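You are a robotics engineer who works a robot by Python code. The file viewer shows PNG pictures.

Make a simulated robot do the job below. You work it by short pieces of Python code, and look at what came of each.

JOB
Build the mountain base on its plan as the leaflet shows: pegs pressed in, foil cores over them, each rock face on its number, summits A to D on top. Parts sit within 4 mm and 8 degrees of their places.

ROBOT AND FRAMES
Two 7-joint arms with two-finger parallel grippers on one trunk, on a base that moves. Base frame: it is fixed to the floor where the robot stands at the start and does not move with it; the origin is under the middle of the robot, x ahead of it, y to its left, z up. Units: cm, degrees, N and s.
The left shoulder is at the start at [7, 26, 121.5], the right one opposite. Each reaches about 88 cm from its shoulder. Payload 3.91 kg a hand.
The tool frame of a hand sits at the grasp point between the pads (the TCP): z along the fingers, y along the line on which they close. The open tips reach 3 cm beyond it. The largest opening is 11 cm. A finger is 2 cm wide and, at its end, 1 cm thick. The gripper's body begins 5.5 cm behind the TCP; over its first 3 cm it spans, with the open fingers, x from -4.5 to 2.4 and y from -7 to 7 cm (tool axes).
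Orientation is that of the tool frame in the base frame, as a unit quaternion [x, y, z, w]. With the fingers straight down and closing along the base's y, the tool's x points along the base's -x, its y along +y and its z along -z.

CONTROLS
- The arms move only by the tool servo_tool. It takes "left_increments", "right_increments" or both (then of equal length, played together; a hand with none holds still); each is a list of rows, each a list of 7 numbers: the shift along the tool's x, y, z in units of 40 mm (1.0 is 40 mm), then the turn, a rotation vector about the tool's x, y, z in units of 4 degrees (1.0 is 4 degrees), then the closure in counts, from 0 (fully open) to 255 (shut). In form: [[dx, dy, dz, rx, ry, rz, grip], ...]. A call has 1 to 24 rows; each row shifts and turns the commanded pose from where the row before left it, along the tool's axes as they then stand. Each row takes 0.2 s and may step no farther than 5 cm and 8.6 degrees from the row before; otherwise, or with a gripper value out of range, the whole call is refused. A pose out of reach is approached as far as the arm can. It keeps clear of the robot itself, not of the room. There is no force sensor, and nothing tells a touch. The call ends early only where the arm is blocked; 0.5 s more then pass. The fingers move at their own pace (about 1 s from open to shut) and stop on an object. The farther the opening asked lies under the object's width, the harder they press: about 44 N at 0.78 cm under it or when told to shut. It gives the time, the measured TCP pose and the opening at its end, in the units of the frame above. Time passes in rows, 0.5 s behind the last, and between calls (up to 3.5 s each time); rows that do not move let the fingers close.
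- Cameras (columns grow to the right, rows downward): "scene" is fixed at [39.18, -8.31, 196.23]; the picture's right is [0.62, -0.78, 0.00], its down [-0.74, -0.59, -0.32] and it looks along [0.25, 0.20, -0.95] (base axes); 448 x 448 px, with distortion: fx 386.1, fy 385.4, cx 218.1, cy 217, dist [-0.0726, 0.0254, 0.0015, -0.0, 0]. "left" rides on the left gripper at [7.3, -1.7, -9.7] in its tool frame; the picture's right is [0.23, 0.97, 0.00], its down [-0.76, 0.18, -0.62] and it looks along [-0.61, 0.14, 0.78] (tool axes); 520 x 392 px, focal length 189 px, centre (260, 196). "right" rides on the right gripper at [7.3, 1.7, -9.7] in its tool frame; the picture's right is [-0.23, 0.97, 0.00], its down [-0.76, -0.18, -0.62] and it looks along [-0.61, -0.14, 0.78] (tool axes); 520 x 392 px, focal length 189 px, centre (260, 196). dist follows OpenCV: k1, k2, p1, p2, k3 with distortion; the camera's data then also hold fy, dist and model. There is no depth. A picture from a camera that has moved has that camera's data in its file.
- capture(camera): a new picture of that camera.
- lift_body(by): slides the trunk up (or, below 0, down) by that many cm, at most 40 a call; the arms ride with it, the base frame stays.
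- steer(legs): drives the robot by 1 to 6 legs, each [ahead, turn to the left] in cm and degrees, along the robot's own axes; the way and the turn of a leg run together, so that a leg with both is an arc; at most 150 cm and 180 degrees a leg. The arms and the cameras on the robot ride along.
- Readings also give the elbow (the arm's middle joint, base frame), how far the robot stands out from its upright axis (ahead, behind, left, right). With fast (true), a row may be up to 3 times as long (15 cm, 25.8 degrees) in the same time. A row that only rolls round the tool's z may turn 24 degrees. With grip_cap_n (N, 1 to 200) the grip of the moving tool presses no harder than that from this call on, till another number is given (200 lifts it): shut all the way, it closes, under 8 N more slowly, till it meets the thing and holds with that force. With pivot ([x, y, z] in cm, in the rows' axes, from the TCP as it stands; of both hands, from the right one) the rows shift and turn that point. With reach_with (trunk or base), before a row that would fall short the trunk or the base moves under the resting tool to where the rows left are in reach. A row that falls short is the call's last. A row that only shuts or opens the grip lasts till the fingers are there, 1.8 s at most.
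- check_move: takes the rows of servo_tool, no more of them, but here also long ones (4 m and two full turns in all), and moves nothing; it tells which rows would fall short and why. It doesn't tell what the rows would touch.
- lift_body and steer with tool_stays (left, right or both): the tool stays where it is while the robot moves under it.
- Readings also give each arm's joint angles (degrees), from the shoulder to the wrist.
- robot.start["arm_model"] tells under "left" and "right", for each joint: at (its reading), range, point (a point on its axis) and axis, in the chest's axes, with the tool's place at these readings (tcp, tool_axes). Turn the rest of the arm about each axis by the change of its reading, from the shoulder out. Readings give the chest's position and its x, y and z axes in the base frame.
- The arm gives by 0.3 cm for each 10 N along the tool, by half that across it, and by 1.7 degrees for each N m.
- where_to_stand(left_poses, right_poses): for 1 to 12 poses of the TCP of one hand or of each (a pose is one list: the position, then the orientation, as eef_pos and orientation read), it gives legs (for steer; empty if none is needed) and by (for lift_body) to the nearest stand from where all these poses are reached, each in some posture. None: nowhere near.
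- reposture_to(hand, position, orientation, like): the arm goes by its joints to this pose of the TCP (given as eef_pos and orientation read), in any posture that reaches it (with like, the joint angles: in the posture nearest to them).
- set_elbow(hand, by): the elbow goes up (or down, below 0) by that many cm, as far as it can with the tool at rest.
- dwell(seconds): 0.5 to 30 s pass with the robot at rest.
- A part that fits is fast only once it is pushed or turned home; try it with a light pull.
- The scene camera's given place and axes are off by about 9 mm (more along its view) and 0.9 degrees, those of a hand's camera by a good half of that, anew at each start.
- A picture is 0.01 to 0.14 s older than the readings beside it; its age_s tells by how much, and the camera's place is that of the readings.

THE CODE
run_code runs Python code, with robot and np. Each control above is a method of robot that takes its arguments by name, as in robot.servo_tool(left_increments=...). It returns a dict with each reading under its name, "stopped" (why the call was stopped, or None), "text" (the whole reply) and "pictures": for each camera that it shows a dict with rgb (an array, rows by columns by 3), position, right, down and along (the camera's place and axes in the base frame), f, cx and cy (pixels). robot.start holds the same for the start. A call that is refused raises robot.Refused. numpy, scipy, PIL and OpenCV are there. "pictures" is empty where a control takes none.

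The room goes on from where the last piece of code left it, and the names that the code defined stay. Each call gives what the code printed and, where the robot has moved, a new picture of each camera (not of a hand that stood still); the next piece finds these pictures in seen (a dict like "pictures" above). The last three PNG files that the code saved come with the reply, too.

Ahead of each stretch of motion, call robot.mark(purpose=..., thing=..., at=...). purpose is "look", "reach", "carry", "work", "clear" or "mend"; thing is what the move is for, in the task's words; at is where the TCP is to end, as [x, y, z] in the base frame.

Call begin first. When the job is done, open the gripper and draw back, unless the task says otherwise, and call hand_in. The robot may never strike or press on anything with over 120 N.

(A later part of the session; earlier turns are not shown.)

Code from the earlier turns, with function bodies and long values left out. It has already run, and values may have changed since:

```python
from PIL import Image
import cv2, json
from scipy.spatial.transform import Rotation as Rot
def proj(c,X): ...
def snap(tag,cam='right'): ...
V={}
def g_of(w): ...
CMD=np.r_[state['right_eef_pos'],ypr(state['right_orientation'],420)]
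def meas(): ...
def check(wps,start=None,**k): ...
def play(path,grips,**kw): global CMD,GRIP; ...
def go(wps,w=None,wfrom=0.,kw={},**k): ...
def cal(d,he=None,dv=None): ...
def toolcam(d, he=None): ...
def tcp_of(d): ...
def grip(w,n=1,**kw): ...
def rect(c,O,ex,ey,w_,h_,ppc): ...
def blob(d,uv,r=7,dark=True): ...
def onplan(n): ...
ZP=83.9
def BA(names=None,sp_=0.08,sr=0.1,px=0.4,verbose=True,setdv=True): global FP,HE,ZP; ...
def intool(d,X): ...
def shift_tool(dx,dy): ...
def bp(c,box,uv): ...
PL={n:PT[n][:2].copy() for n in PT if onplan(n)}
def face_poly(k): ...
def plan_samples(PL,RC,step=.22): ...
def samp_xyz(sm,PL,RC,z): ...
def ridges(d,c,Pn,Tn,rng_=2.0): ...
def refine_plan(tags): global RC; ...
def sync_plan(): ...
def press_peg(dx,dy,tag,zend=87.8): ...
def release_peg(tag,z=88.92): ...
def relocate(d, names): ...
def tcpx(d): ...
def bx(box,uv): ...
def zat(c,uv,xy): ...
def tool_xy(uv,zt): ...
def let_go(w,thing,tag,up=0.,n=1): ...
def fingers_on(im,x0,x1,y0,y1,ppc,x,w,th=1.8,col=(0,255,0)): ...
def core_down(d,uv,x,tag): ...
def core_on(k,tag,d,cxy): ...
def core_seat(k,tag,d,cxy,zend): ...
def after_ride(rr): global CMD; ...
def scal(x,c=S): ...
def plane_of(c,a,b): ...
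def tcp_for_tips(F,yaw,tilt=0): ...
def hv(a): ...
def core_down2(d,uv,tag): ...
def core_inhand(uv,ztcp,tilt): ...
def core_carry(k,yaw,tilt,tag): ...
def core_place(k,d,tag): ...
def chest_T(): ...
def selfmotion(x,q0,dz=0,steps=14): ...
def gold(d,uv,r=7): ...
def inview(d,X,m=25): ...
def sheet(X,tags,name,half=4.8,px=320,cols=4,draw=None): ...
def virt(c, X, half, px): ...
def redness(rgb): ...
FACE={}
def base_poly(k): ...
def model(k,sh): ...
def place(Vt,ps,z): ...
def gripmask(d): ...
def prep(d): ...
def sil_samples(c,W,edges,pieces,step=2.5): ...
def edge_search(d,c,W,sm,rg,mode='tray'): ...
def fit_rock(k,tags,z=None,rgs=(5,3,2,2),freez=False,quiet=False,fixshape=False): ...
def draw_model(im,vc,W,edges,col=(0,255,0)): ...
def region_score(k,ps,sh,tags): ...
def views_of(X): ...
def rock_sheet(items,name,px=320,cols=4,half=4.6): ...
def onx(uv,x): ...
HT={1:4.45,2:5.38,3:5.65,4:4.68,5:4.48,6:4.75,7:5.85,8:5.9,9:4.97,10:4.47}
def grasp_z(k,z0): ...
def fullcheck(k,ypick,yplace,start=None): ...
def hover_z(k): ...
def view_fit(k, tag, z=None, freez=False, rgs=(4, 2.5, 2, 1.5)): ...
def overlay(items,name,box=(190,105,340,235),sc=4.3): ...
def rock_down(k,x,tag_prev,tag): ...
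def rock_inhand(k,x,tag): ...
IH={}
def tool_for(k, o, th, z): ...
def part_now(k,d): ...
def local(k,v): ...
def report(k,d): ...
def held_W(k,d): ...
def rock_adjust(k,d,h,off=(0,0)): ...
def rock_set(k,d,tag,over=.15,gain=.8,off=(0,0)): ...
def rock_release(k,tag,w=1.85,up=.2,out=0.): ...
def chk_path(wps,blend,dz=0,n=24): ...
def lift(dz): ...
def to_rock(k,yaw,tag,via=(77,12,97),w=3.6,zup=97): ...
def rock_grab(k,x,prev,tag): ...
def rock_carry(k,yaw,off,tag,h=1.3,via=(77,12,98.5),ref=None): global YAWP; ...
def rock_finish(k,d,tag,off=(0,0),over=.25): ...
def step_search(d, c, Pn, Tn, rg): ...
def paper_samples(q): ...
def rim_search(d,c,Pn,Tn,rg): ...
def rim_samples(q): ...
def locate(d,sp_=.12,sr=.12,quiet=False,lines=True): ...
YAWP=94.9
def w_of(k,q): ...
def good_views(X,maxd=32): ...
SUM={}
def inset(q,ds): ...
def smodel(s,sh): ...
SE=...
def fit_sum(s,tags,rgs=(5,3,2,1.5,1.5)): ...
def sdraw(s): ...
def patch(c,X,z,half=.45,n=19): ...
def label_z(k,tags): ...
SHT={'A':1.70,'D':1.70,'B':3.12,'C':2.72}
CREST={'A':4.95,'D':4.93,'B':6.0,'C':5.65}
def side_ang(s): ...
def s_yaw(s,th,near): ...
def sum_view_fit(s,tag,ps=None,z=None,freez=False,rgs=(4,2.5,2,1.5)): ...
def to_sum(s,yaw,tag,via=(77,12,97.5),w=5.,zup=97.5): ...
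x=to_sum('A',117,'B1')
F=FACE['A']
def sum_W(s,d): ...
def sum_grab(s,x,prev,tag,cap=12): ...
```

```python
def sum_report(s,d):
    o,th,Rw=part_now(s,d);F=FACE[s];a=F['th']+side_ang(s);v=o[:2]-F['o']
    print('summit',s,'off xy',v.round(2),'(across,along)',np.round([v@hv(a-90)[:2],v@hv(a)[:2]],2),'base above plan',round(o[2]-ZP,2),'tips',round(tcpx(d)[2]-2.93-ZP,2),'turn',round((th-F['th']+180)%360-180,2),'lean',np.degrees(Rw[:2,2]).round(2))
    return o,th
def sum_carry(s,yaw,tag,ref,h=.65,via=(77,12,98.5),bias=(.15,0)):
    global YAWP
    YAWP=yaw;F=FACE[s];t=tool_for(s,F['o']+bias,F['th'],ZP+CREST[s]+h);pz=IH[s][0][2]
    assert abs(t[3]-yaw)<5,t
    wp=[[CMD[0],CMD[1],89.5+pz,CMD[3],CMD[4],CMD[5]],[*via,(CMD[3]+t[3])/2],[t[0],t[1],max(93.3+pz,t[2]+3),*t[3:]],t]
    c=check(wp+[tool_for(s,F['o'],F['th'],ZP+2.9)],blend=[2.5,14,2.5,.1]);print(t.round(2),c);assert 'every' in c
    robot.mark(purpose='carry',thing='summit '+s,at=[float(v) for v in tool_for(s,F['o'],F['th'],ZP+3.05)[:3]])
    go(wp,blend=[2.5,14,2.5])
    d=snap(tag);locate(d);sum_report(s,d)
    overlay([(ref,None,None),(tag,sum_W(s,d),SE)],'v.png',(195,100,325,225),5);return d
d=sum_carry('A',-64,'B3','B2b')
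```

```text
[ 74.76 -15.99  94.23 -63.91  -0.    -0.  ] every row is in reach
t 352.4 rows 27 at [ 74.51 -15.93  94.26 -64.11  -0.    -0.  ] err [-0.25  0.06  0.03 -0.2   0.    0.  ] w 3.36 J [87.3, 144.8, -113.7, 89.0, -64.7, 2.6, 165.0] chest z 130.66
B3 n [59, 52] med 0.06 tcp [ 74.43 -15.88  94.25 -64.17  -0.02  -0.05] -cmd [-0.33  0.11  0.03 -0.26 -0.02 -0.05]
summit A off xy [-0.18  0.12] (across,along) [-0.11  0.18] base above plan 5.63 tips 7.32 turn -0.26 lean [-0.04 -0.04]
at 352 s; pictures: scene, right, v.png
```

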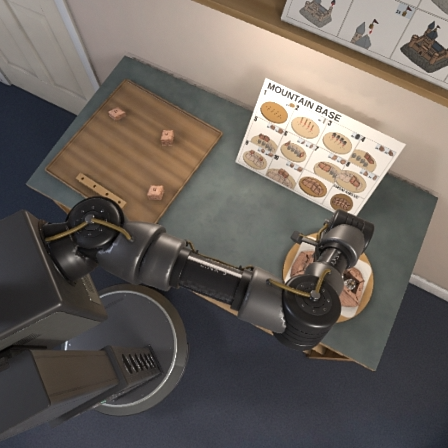

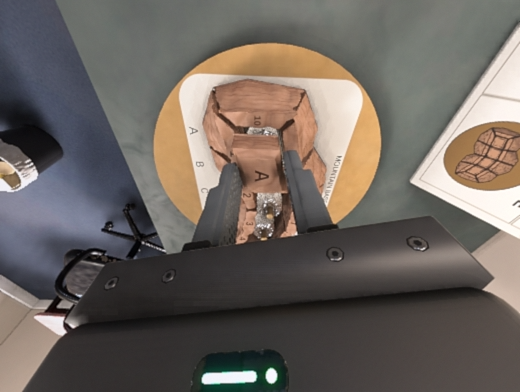

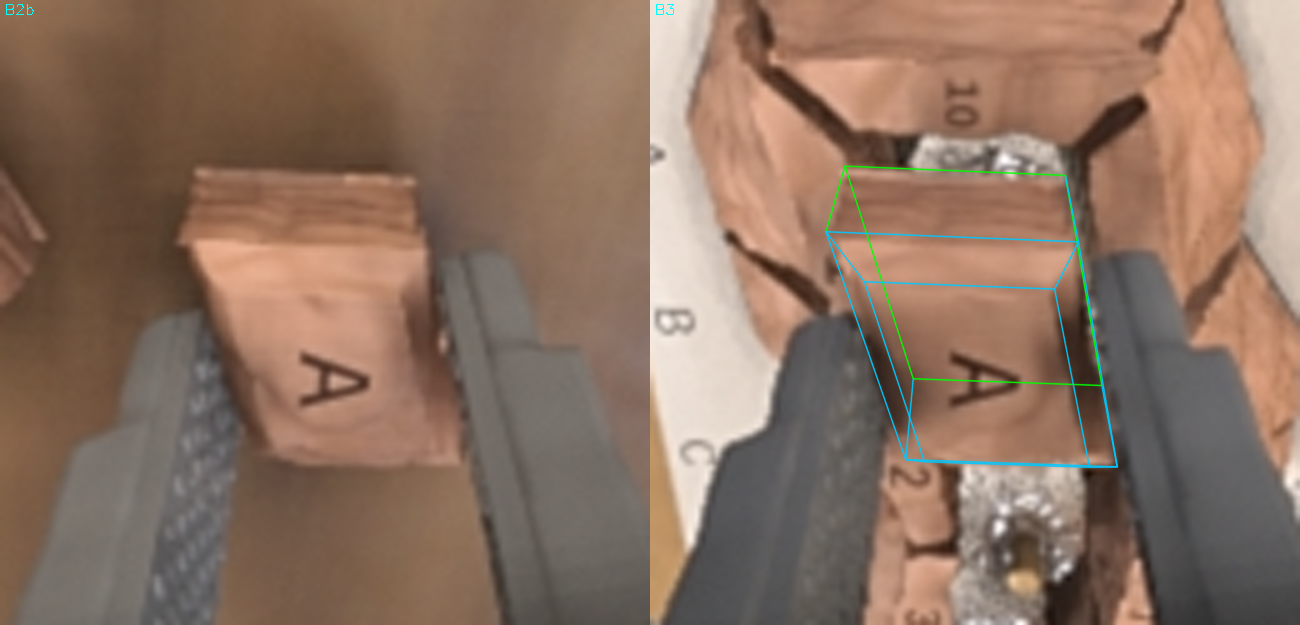

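```python
def cell_pic(s,tag,box=(205,100,315,215),sc=6,zs=None,held=True):
    d=V[tag];c=cal(d);x0,y0,x1,y1=box;im=cv2.resize(np.ascontiguousarray(d['rgb'][y0:y1,x0:x1]),None,fx=sc,fy=sc,interpolation=cv2.INTER_CUBIC);raw=im.copy()
    vc=dict(c);vc.update(f=c['f']*sc,cx=(c['cx']-x0+.5)*sc-.5,cy=(c['cy']-y0+.5)*sc-.5)
    ring=[('I0','I1',1),('I1','I2',2),('I2','I3',3),('I3','I4',4),('I4','I5',5),('I5','I6',6),('I6','I7',7),('I7','I8',8),('I8','I9',9),('I9','I0',10)]
    for a,b,k in ring:
        uv=proj(vc,np.array([np.r_[PL[a],ZP+HT[k]-.05],np.r_[PL[b],ZP+HT[k]-.05]]))
        cv2.line(im,tuple((uv[0]*8).round().astype(int).tolist()),tuple((uv[1]*8).round().astype(int).tolist()),(255,255,0),1,cv2.LINE_AA,3)
    if held: draw_model(im,vc,sum_W(s,d),SE[:4])
    return np.hstack([raw,im])
Image.fromarray(cell_pic('A','B3')).save('v.png')
Image.fromarray(cell_pic('A','y6',(220,90,290,185),9,held=False)).save('v2.png')
```

```text
at 352 s; pictures: v.png, v2.png
```

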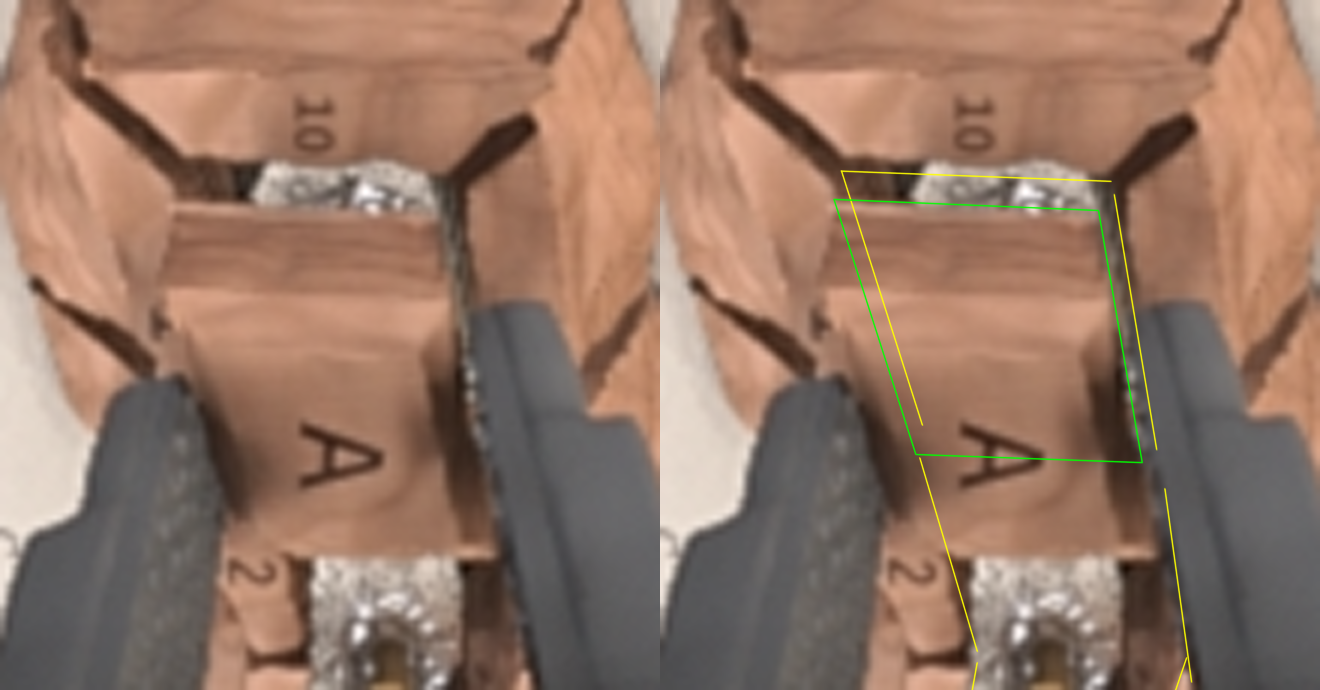

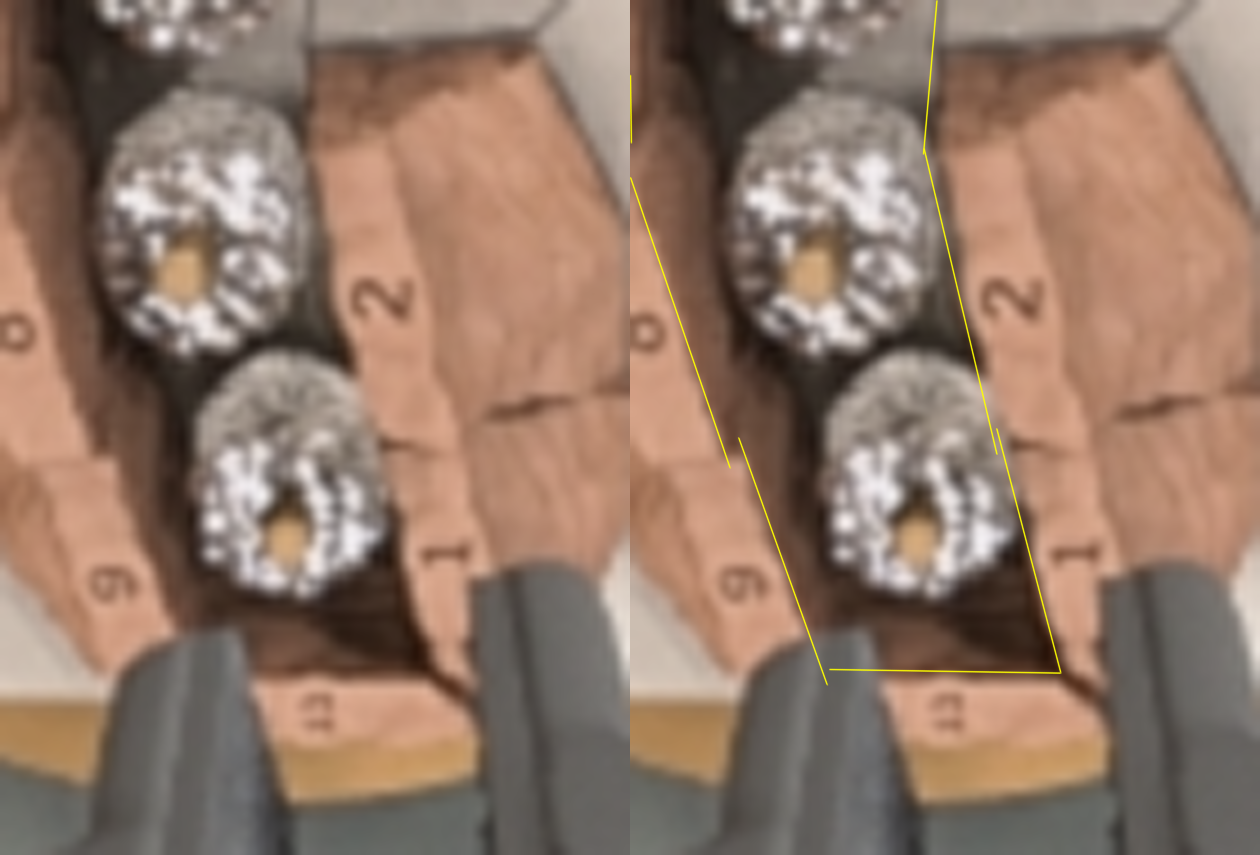

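```python
def sum_target(s,d,h,off=(0,0)): return rock_adjust(s,d,h,off)
x=sum_target('A',V['B3'],5.15);print(x-CMD)
play(np.array([np.r_[x[:2],(CMD[2]+x[2])/2,x[3:]],x]),[255]*2)
d=snap('B4a');locate(d);sum_report('A',d)
Image.fromarray(cell_pic('A','B4a')).save('v.png')
```

```text
[ 0.17765687 -0.11773492 -0.47786815  0.          0.          0.        ]
t 353.2 rows 2 at [ 74.72 -16.15  93.76 -64.11  -0.    -0.  ] err [-0.22 -0.04  0.01 -0.2  -0.   -0.  ] w 3.36 J [88.0, 144.3, -114.6, 87.9, -64.2, 2.4, 164.5] chest z 130.66
B4a n [64, 53] med 0.06 tcp [ 74.68 -15.93  93.63 -64.17  -0.05  -0.02] -cmd [-0.26  0.18 -0.12 -0.26 -0.05 -0.02]
summit A off xy [0.07 0.07] (across,along) [0.09 0.03] base above plan 5.0 tips 6.7 turn -0.26 lean [ 0.01 -0.05]
at 353 s; pictures: scene, right, v.png
```

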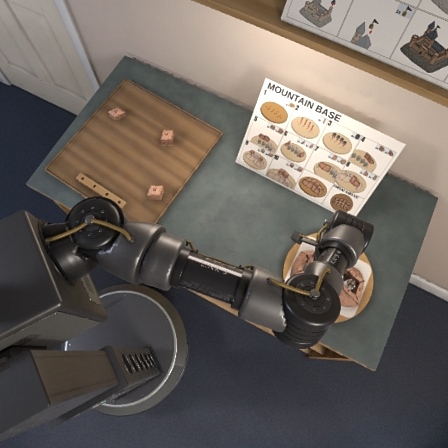

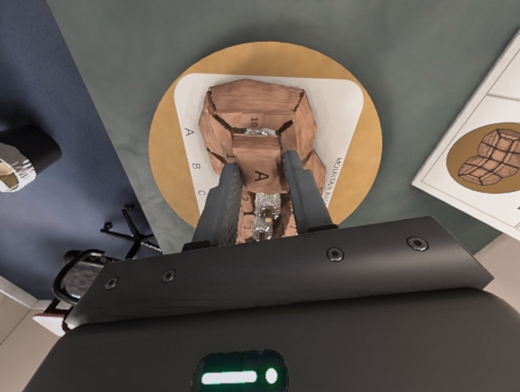

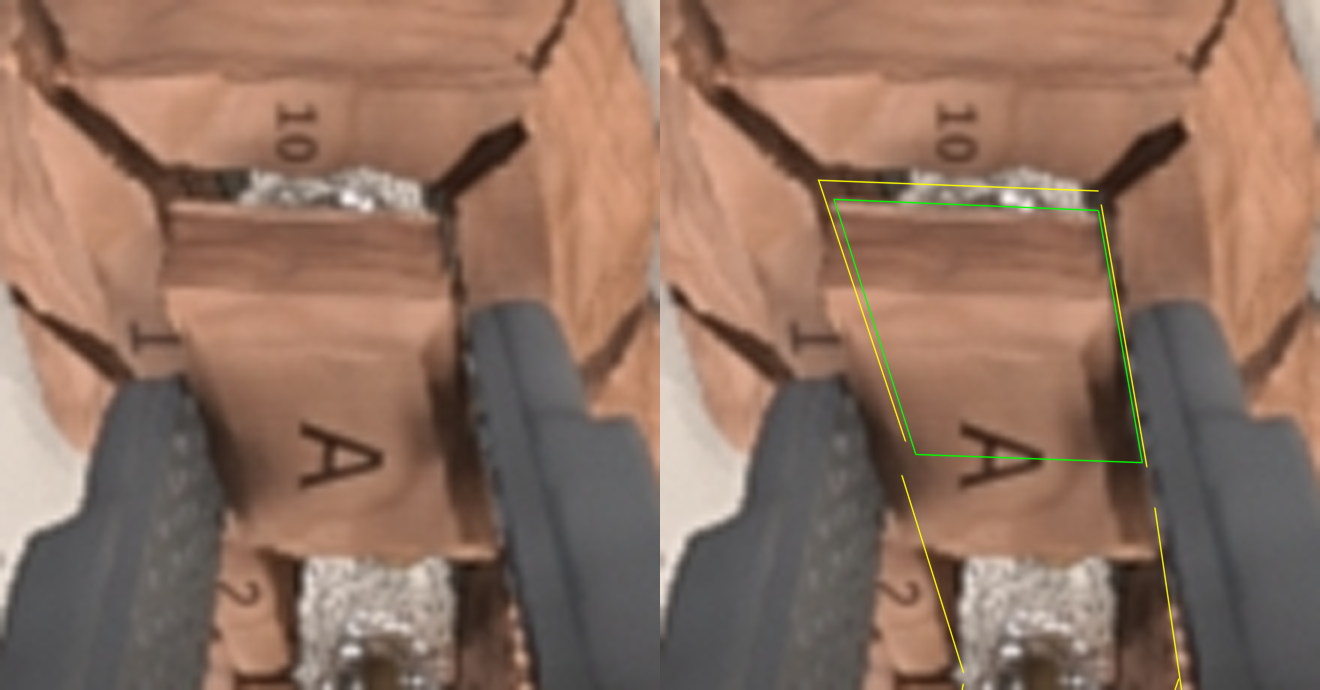

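```python
def sum_down(s,d,h,tag,gain=.9,off=(0,0),fr=(.08,.3,.55,.8,1.)):
    x=sum_target(s,d,h,off);x[:2]=CMD[:2]+gain*(x[:2]-CMD[:2]);z0=CMD[2];print('move',(x-CMD).round(2))
    play(np.array([np.r_[x[:2],z0+(x[2]-z0)*f_,x[3:]] for f_ in fr]),[255]*len(fr))
    d=snap(tag);locate(d);sum_report(s,d)
    Image.fromarray(cell_pic(s,tag)).save('v.png');return d
d=sum_down('A',V['B4a'],3.42,'B4b',off=(0,.02))
```

```text
move [-0.06 -0.05 -1.58  0.    0.    0.  ]
t 354.5 rows 5 at [ 74.64 -16.16  92.1  -64.01  -0.    -0.  ] err [-0.23 -0.   -0.07 -0.1  -0.   -0.  ] w 3.36 J [90.0, 144.0, -116.9, 86.4, -63.1, 1.5, 163.5] chest z 130.66
B4b n [62, 52] med 0.06 tcp [ 74.58 -16.05  92.07 -64.17  -0.04  -0.04] -cmd [-0.29  0.11 -0.1  -0.26 -0.04 -0.04]
summit A off xy [-0.03 -0.05] (across,along) [-0.04 -0.03] base above plan 3.45 tips 5.14 turn -0.26 lean [-0.02 -0.05]
at 355 s; pictures: scene, right, v.png
```

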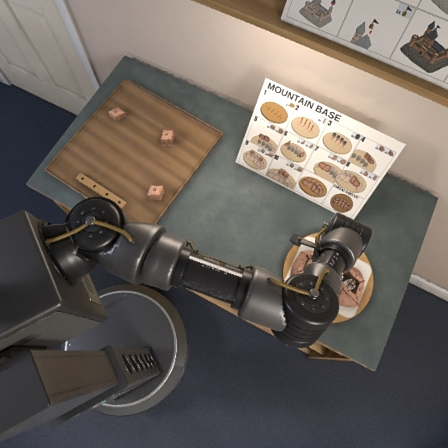

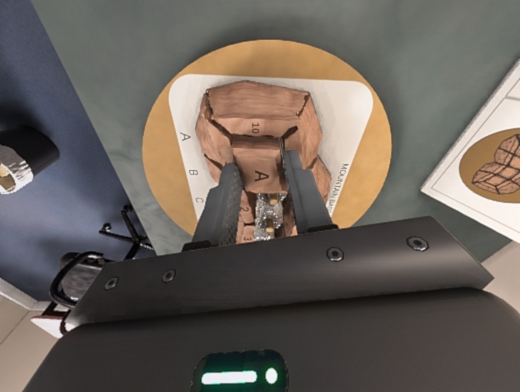

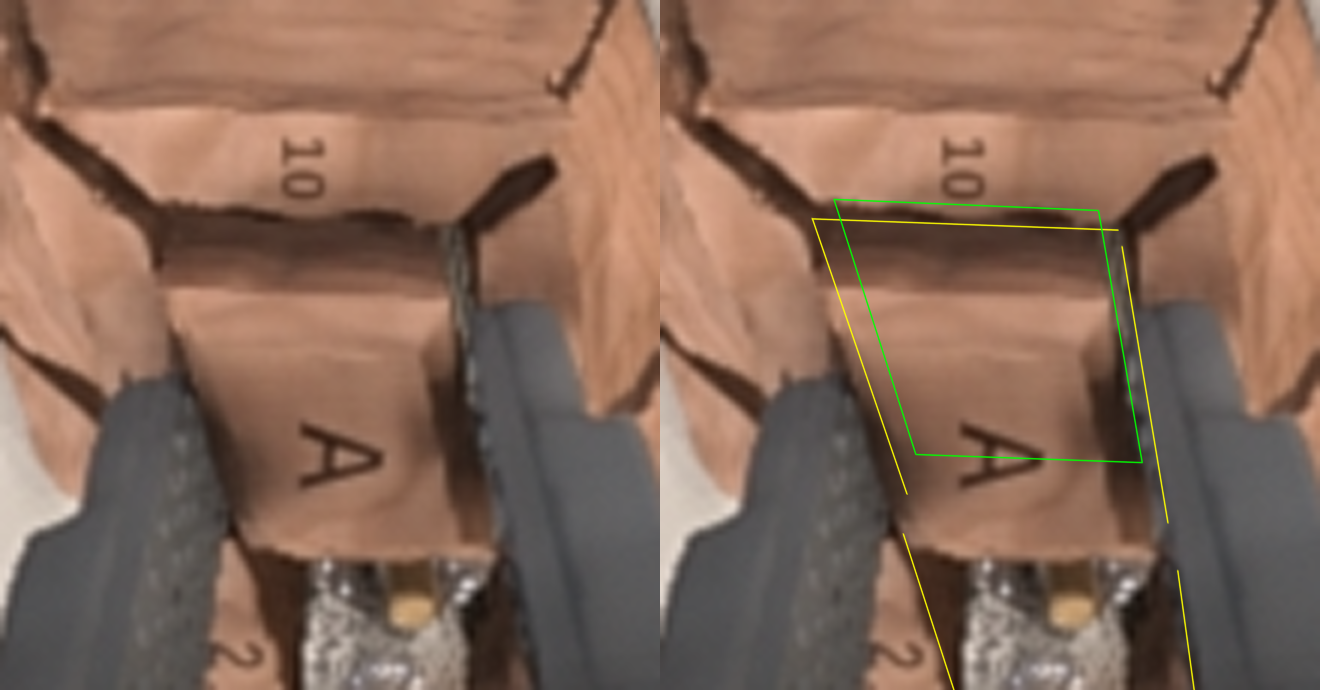

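```python
def sum_release(s,tag,prev,w=4.1,up=0.):
    robot.mark(purpose='clear',thing='summit '+s,at=[float(CMD[0]),float(CMD[1]),98])
    play(np.array([CMD+[0,0,up,0,0,0]]*2),[g_of(w)]*2)
    d=snap(tag);locate(d)
    overlay([(prev,None,None),(tag,None,None)],'v.png',(205,100,315,215),6);return d
d=sum_release('A','B5','B4b')
```

```text
t 355.5 rows 2 at [ 74.66 -16.16  92.08 -64.11  -0.    -0.  ] err [-0.21 -0.   -0.09 -0.2  -0.   -0.  ] w 4.13 J [90.1, 143.9, -117.0, 86.3, -63.1, 1.5, 163.5] chest z 130.66
B5 n [59, 51] med 0.05 tcp [ 74.6  -16.04  92.04 -64.16  -0.04  -0.06] -cmd [-0.27  0.11 -0.13 -0.25 -0.04 -0.06]
at 356 s; pictures: scene, right, v.png
```

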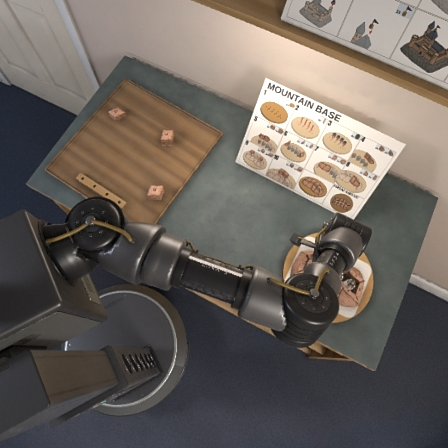

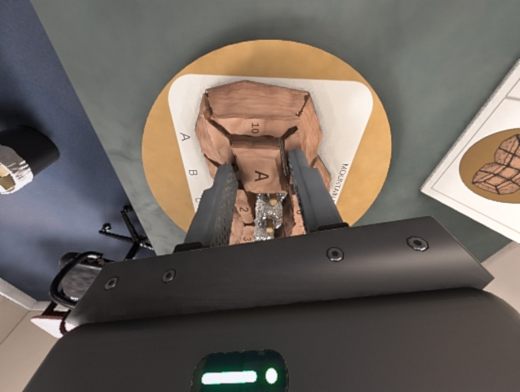

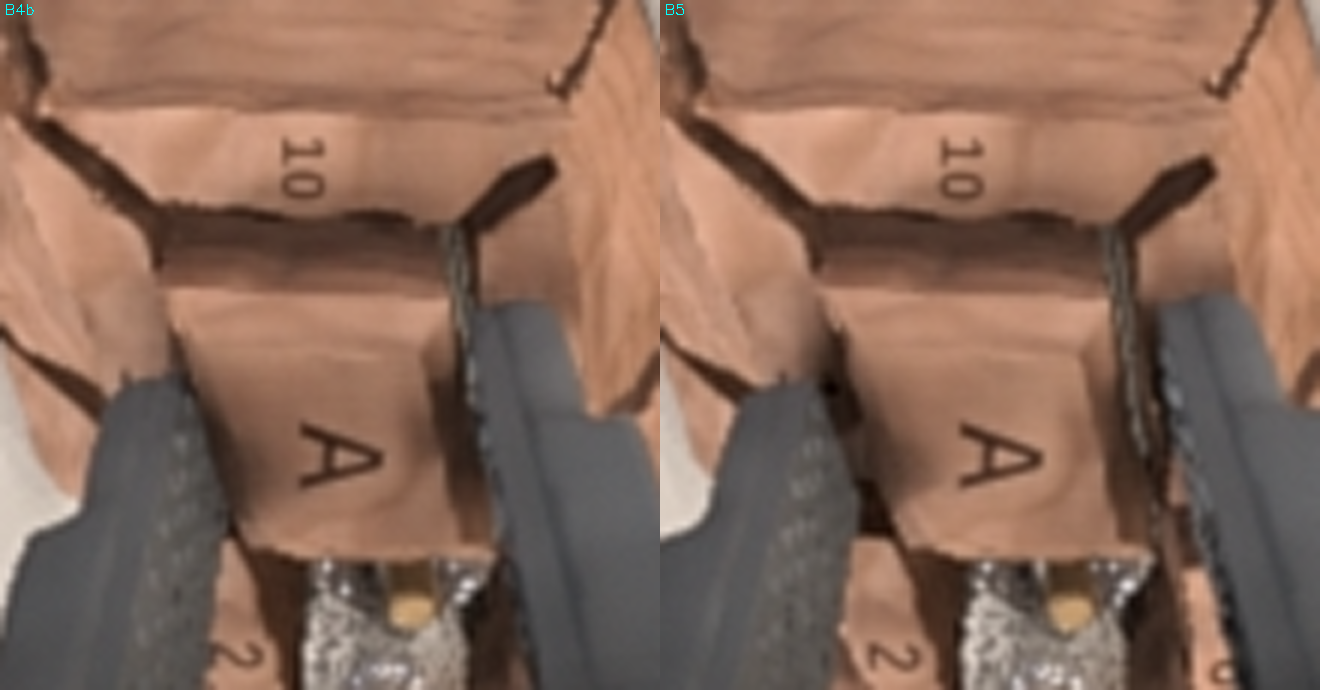

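```python
d=snap('B5b');locate(d)
def shift_px(t0,t1,box):
    x0,y0,x1,y1=box;a=cv2.cvtColor(V[t0]['rgb'],cv2.COLOR_RGB2GRAY).astype(np.float32);b=cv2.cvtColor(V[t1]['rgb'],cv2.COLOR_RGB2GRAY).astype(np.float32)
    Wm=np.array([[1,0,x0],[0,1,y0]],np.float32);cc,Wm=cv2.findTransformECC(a[y0:y1,x0:x1],b,Wm,cv2.MOTION_TRANSLATION,(3,60,1e-5),None,1)
    return (Wm[:,2]-[x0,y0]).round(2),round(cc,3)
for t0,t1 in(('B2b','B3'),('B3','B4a'),('B4a','B4b'),('B4b','B5'),('B4b','B5b')): print(t0,t1,shift_px(t0,t1,(251,167,273,185)))
c=cal(V['B5b']);X=np.r_[FACE['A']['o'],ZP+6.37];print('px per cm of sinking',proj(c,np.array([X-[0,0,1]]))-proj(c,X[None]))
sheet(np.r_[FACE['C']['o'],ZP+2.6],['w3','w5','u3','t3','x3','y3','B3','B5'],'v.png',half=3.2)
```

```text
B5b n [59, 51] med 0.06 tcp [ 74.6  -16.04  92.04 -64.16  -0.04  -0.07] -cmd [-0.27  0.11 -0.13 -0.25 -0.04 -0.07]
B2b B3 (array([-0.1 , -0.08]), 0.912)
B3 B4a (array([-0.02,  0.01]), 0.999)
B4a B4b (array([ 0.01, -0.  ]), 0.997)
B4b B5 (array([-0.04, -0.02]), 0.968)
B4b B5b (array([-0.05, -0.03]), 0.969)
px per cm of sinking [[-0.13707687 -7.32456217]]
at 356 s; pictures: v.png
```

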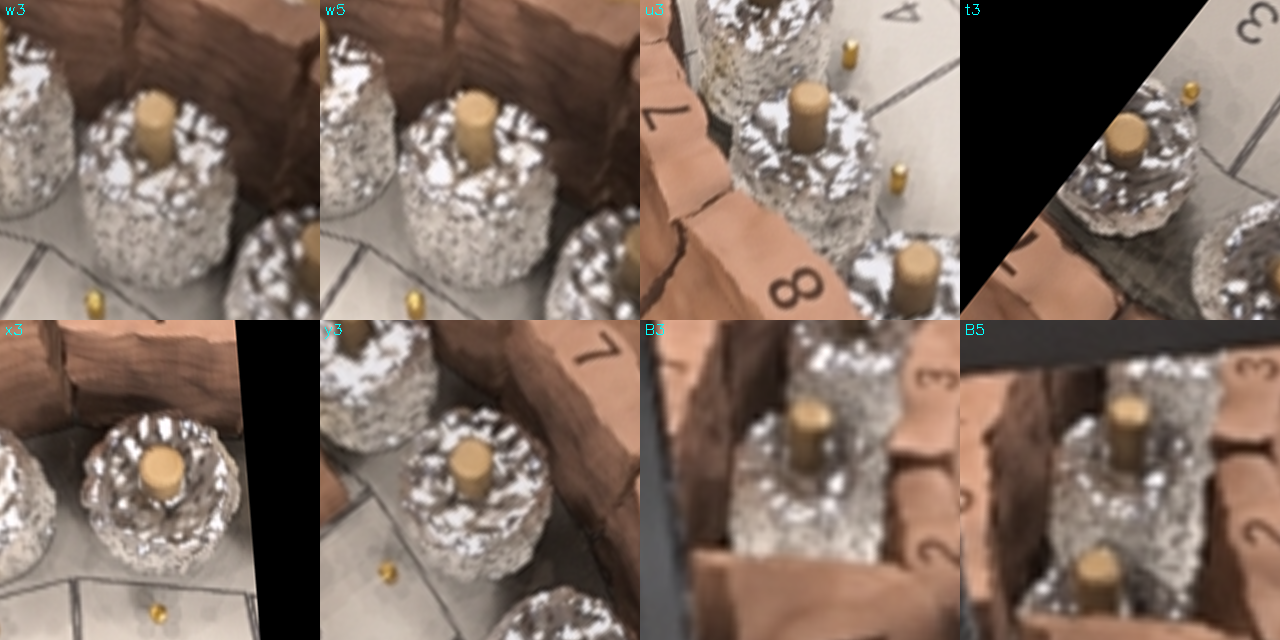

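```python
SHT['D']=1.87
x=to_sum('D',158,'C1',zup=98)
```

```text
158.23274270294462 every row is in reach
t 363.0 rows 32 at [ 79.34  66.15  89.28 158.1    0.25   0.07] err [ 0.13  0.13 -0.04 -0.13  0.25  0.07] w 5.03 J [83.0, 28.8, -115.5, 44.5, -64.5, 15.6, 19.2] chest z 130.17
view fit C1 [79.3  66.06 87.31 82.74] sd [0.02 0.02 0.6  0.03] n 109 vs before [ 0.09  0.04 -0.13 -0.  ]
at 363 s; pictures: scene, right, v.png
```

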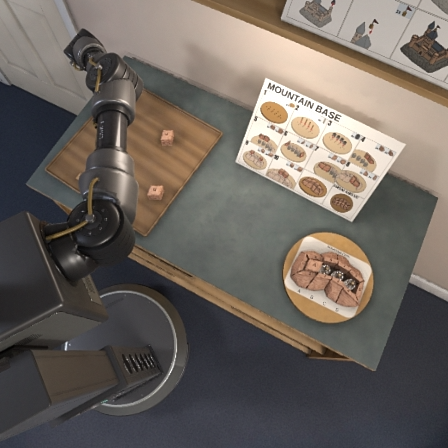

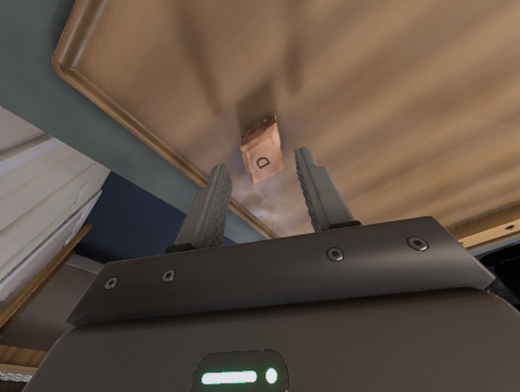

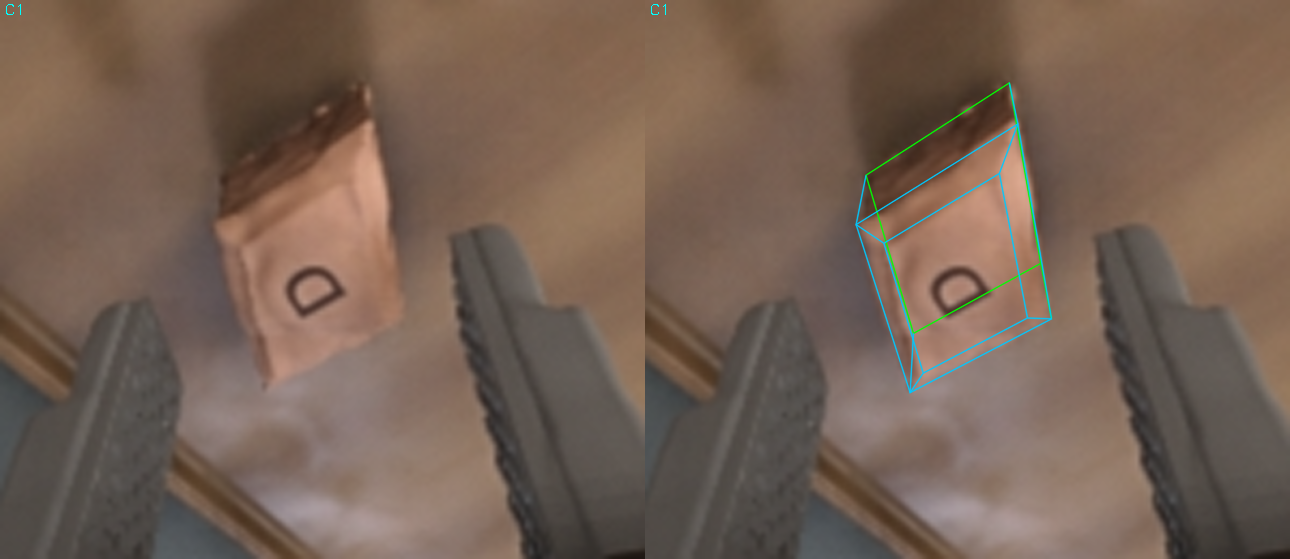

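```python
sum_grab('D',x,'C1','C2')
```

```text
move [ 0.01 -0.12 -1.78  0.01 -0.07 -0.02]
t 364.2 rows 4 at [ 79.41  66.    87.61 157.99   0.13   0.09] err [ 0.19  0.1   0.07 -0.26  0.21  0.11] w 5.03 J [81.0, 27.8, -116.0, 41.8, -62.9, 16.3, 18.4] chest z 130.17
tcp [ 79.37  65.9   87.64 157.97   0.15   0.02] want [ 79.3   66.06  87.54 158.1    0.     0.  ]
view fit C2a [79.3  65.88 87.97 82.66] sd [0.03 0.02 0.5  0.08] n 132 vs before [ 0.   -0.18  0.66 -0.08]
pin in tool [-0.04  0.05  4.98] outward in tool [-0.342 -0.94   0.001]
t 365.9 rows 1 at [ 79.51  65.94  87.57 157.99   0.22  -0.04] err [ 0.29  0.04  0.03 -0.26  0.3  -0.02] w 3.24 J [80.9, 27.4, -116.2, 41.0, -62.9, 16.8, 18.2] chest z 130.17
view fit C2b [79.26 66.01 87.85 82.66] sd [0.02 0.03 0.67 0.03] n 82 vs before [-0.05  0.14 -0.11  0.  ]
pin in tool [-0.02  0.07  4.93] outward in tool [-0.34  -0.94   0.001]
angle seen -109.88 flat on pads -109.21
in hand [0.   0.05 4.88] -109.48 tips above base 1.95
at 366 s; pictures: scene, right, v.png
```

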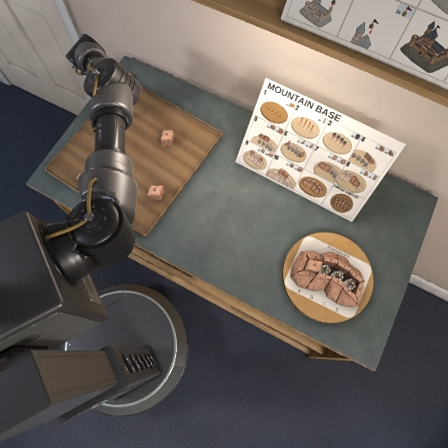

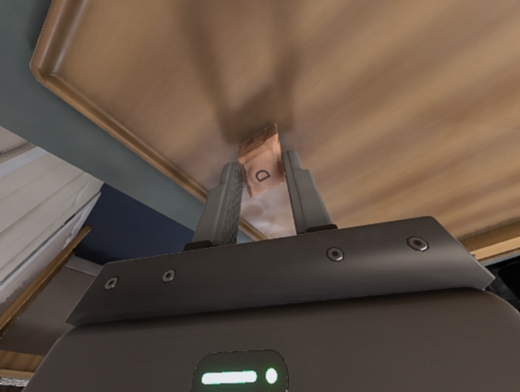

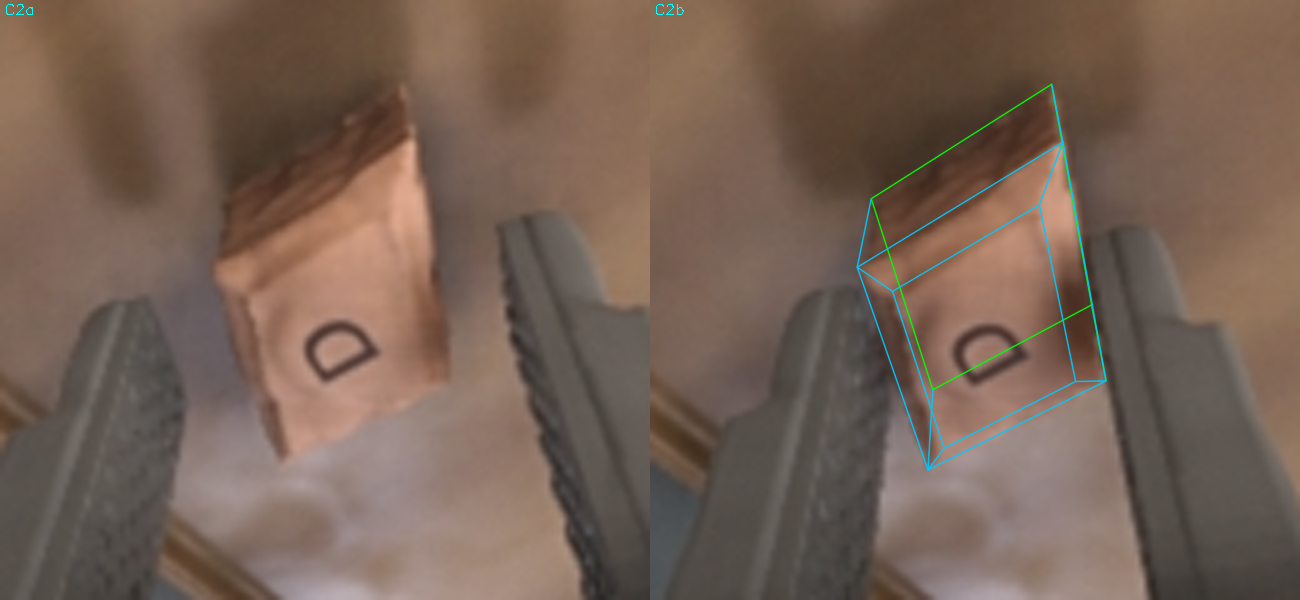

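```python
YAWP=81.5;F=FACE['D']
robot.mark(purpose='carry',thing='summit D',at=[float(v) for v in tool_for('D',F['o'],F['th'],ZP+3.3)[:3]])
play(np.array([CMD+[0,0,z,0,0,0] for z in(.5,1.3,2.)]),[255]*3)
d=snap('C2c');print(shift_px('C2b','C2c',(251,165,273,185)))
overlay([('C2b',None,None),('C2c',None,None)],'v.png',(195,105,325,225),5)
```

```text
t 366.9 rows 3 at [ 79.54  65.81  89.62 157.99   0.22  -0.04] err [ 0.32 -0.09  0.08 -0.26  0.3  -0.02] w 3.24 J [83.3, 29.3, -115.0, 44.9, -65.0, 15.3, 19.0] chest z 130.17
(array([-0.  ,  0.02]), 0.998)
at 367 s; pictures: scene, right, v.png
```

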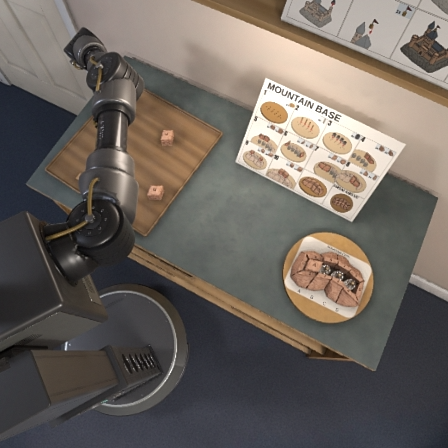

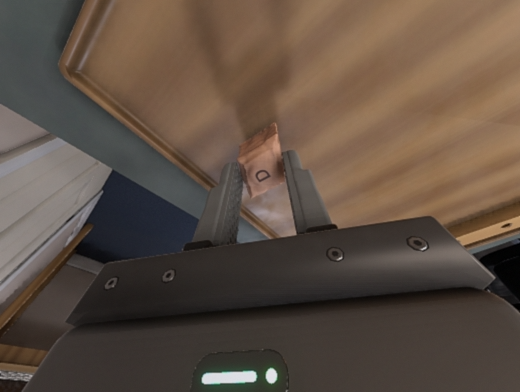

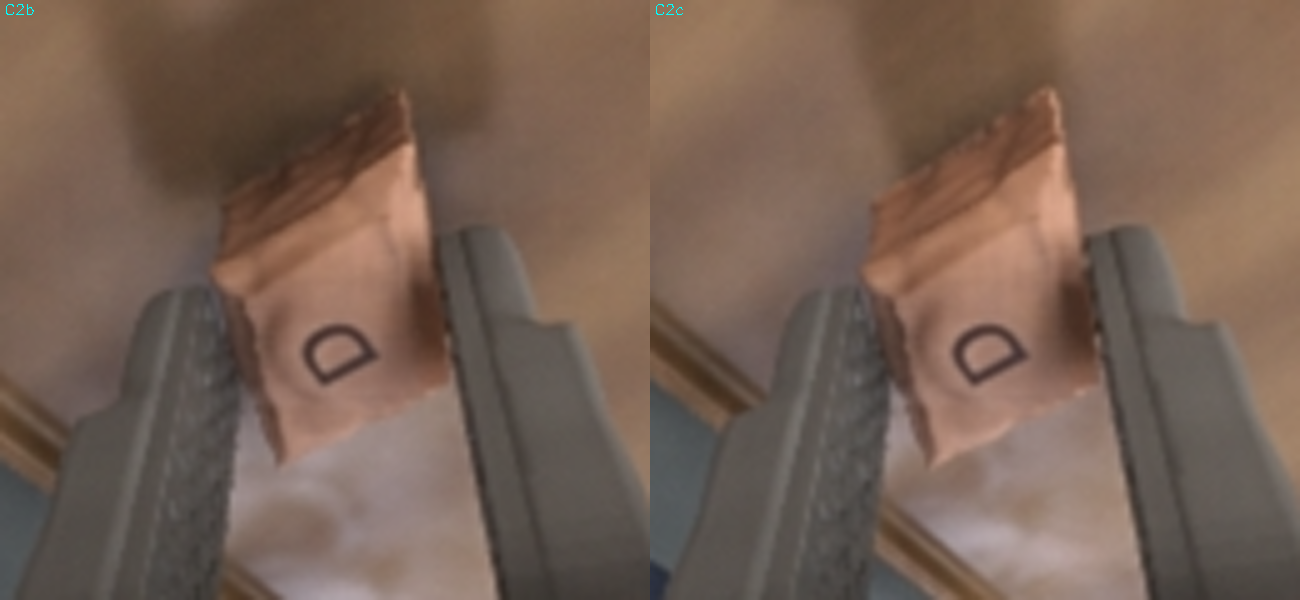

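```python
d=sum_carry('D',81.5,'C3','C2c',bias=(.3,-.1),h=.7)
Image.fromarray(cell_pic('D','C3',(205,90,315,205))).save('v2.png');print(shift_px('C2c','C3',(251,165,273,185)))
```

```text
[ 77.6  -27.67  94.51  81.2   -0.    -0.  ] every row is in reach
t 372.9 rows 25 at [ 77.15 -27.55  94.6   80.99   0.01   0.16] err [-0.45  0.12  0.09 -0.21  0.01  0.16] w 3.24 J [84.5, 134.2, -128.1, 55.0, -55.3, 26.0, 3.2] chest z 130.49
C3 n [83, 53] med 0.06 tcp [ 77.02 -27.36  94.55  81.03   0.01   0.11] -cmd [-0.59  0.31  0.04 -0.17  0.01  0.11]
summit D off xy [-0.28  0.21] (across,along) [-0.3   0.16] base above plan 5.67 tips 7.62 turn -0.17 lean [-0.11  0.  ]
(array([-0.31,  0.21]), 0.938)
at 373 s; pictures: scene, right, v.png, v2.png
```

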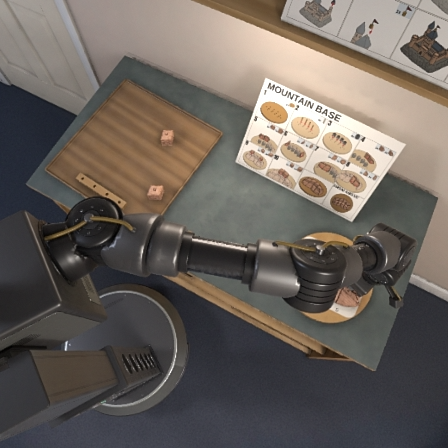

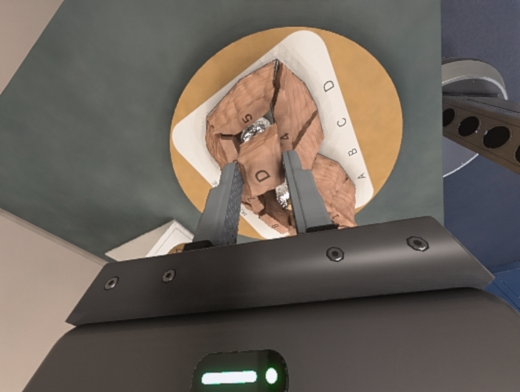

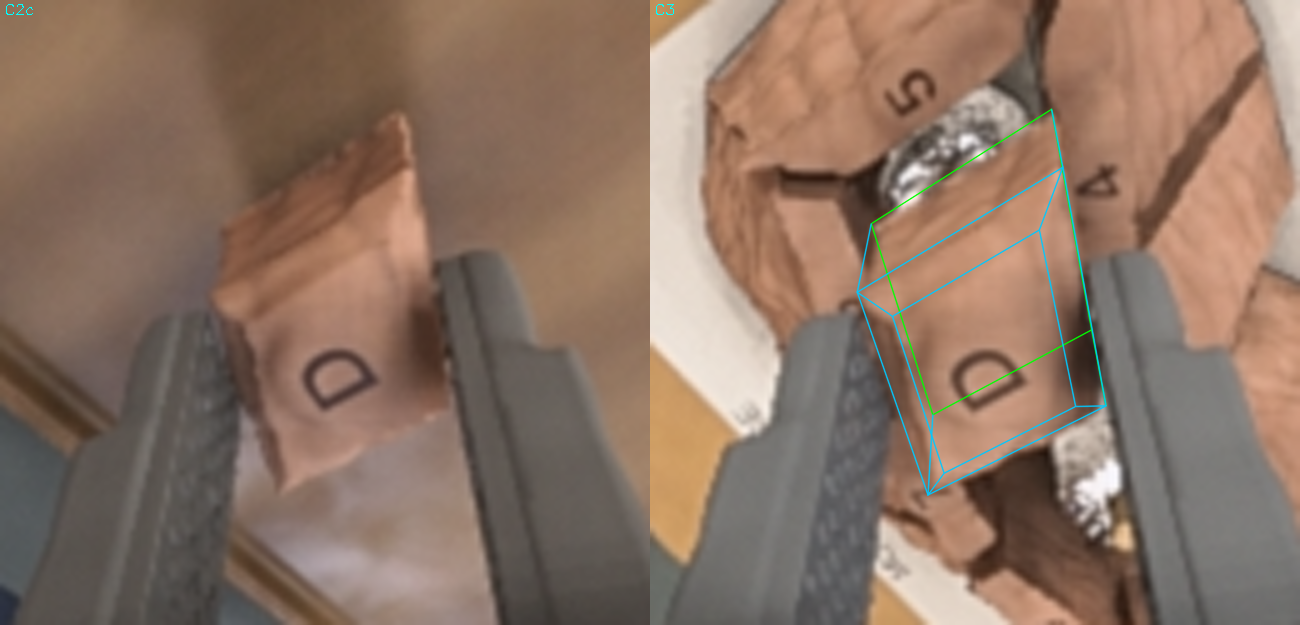

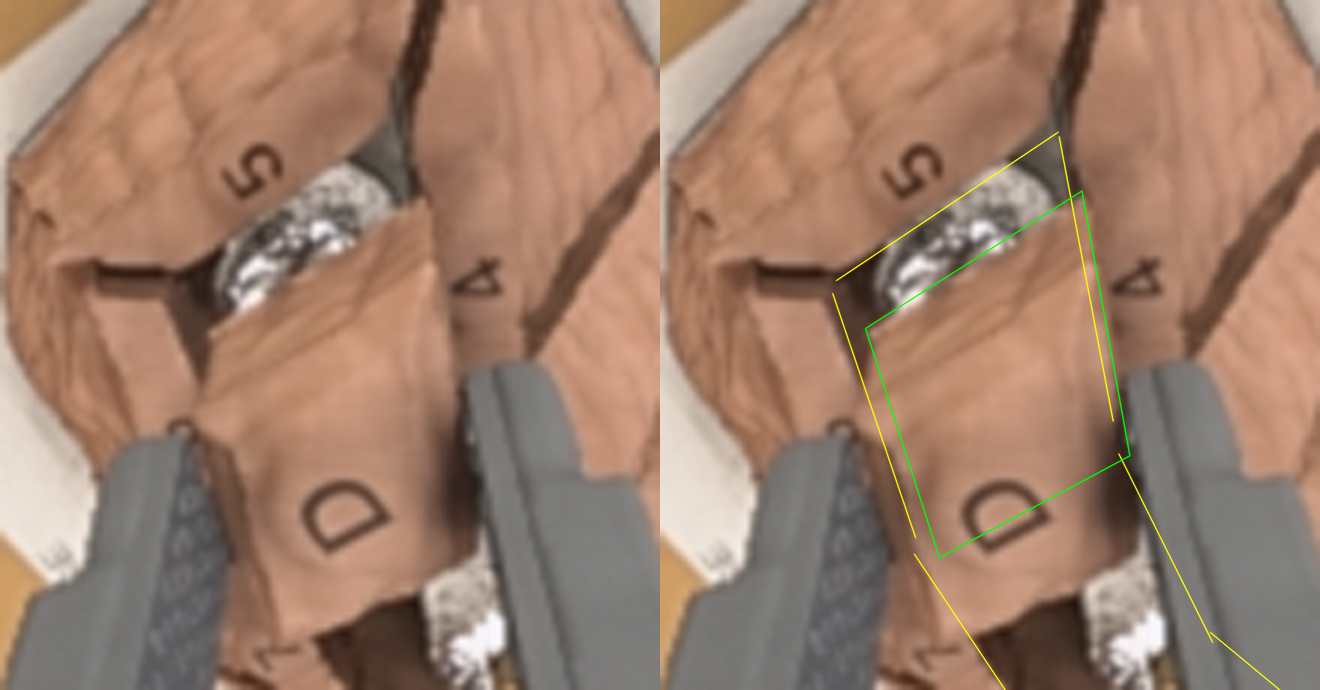

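```python
x=sum_target('D',V['C3'],5.2,(-.05,.05));print(x-CMD)
play(np.array([np.r_[x[:2],CMD[2]+.25*(x[2]-CMD[2]),x[3:]],x]),[255]*2)
d=snap('C4a');locate(d);sum_report('D',d)
Image.fromarray(cell_pic('D','C4a',(205,90,315,205))).save('v.png')
```

```text
[ 0.21816719 -0.16828592 -0.46869591  0.          0.          0.        ]
t 374.0 rows 2 at [ 77.31 -27.76  94.19  80.99   0.07  -0.09] err [-0.51  0.08  0.15 -0.21  0.07 -0.09] w 3.24 J [85.6, 132.9, -130.1, 52.1, -55.2, 27.7, 2.5] chest z 130.48
C4a n [82, 49] med 0.06 tcp [ 77.24 -27.65  94.13  80.89   0.06  -0.15] -cmd [-0.58  0.19  0.09 -0.32  0.06 -0.15]
summit D off xy [-0.07 -0.07] (across,along) [-0.06 -0.08] base above plan 5.25 tips 7.19 turn -0.32 lean [ 0.13 -0.08]
at 374 s; pictures: scene, right, v.png
```

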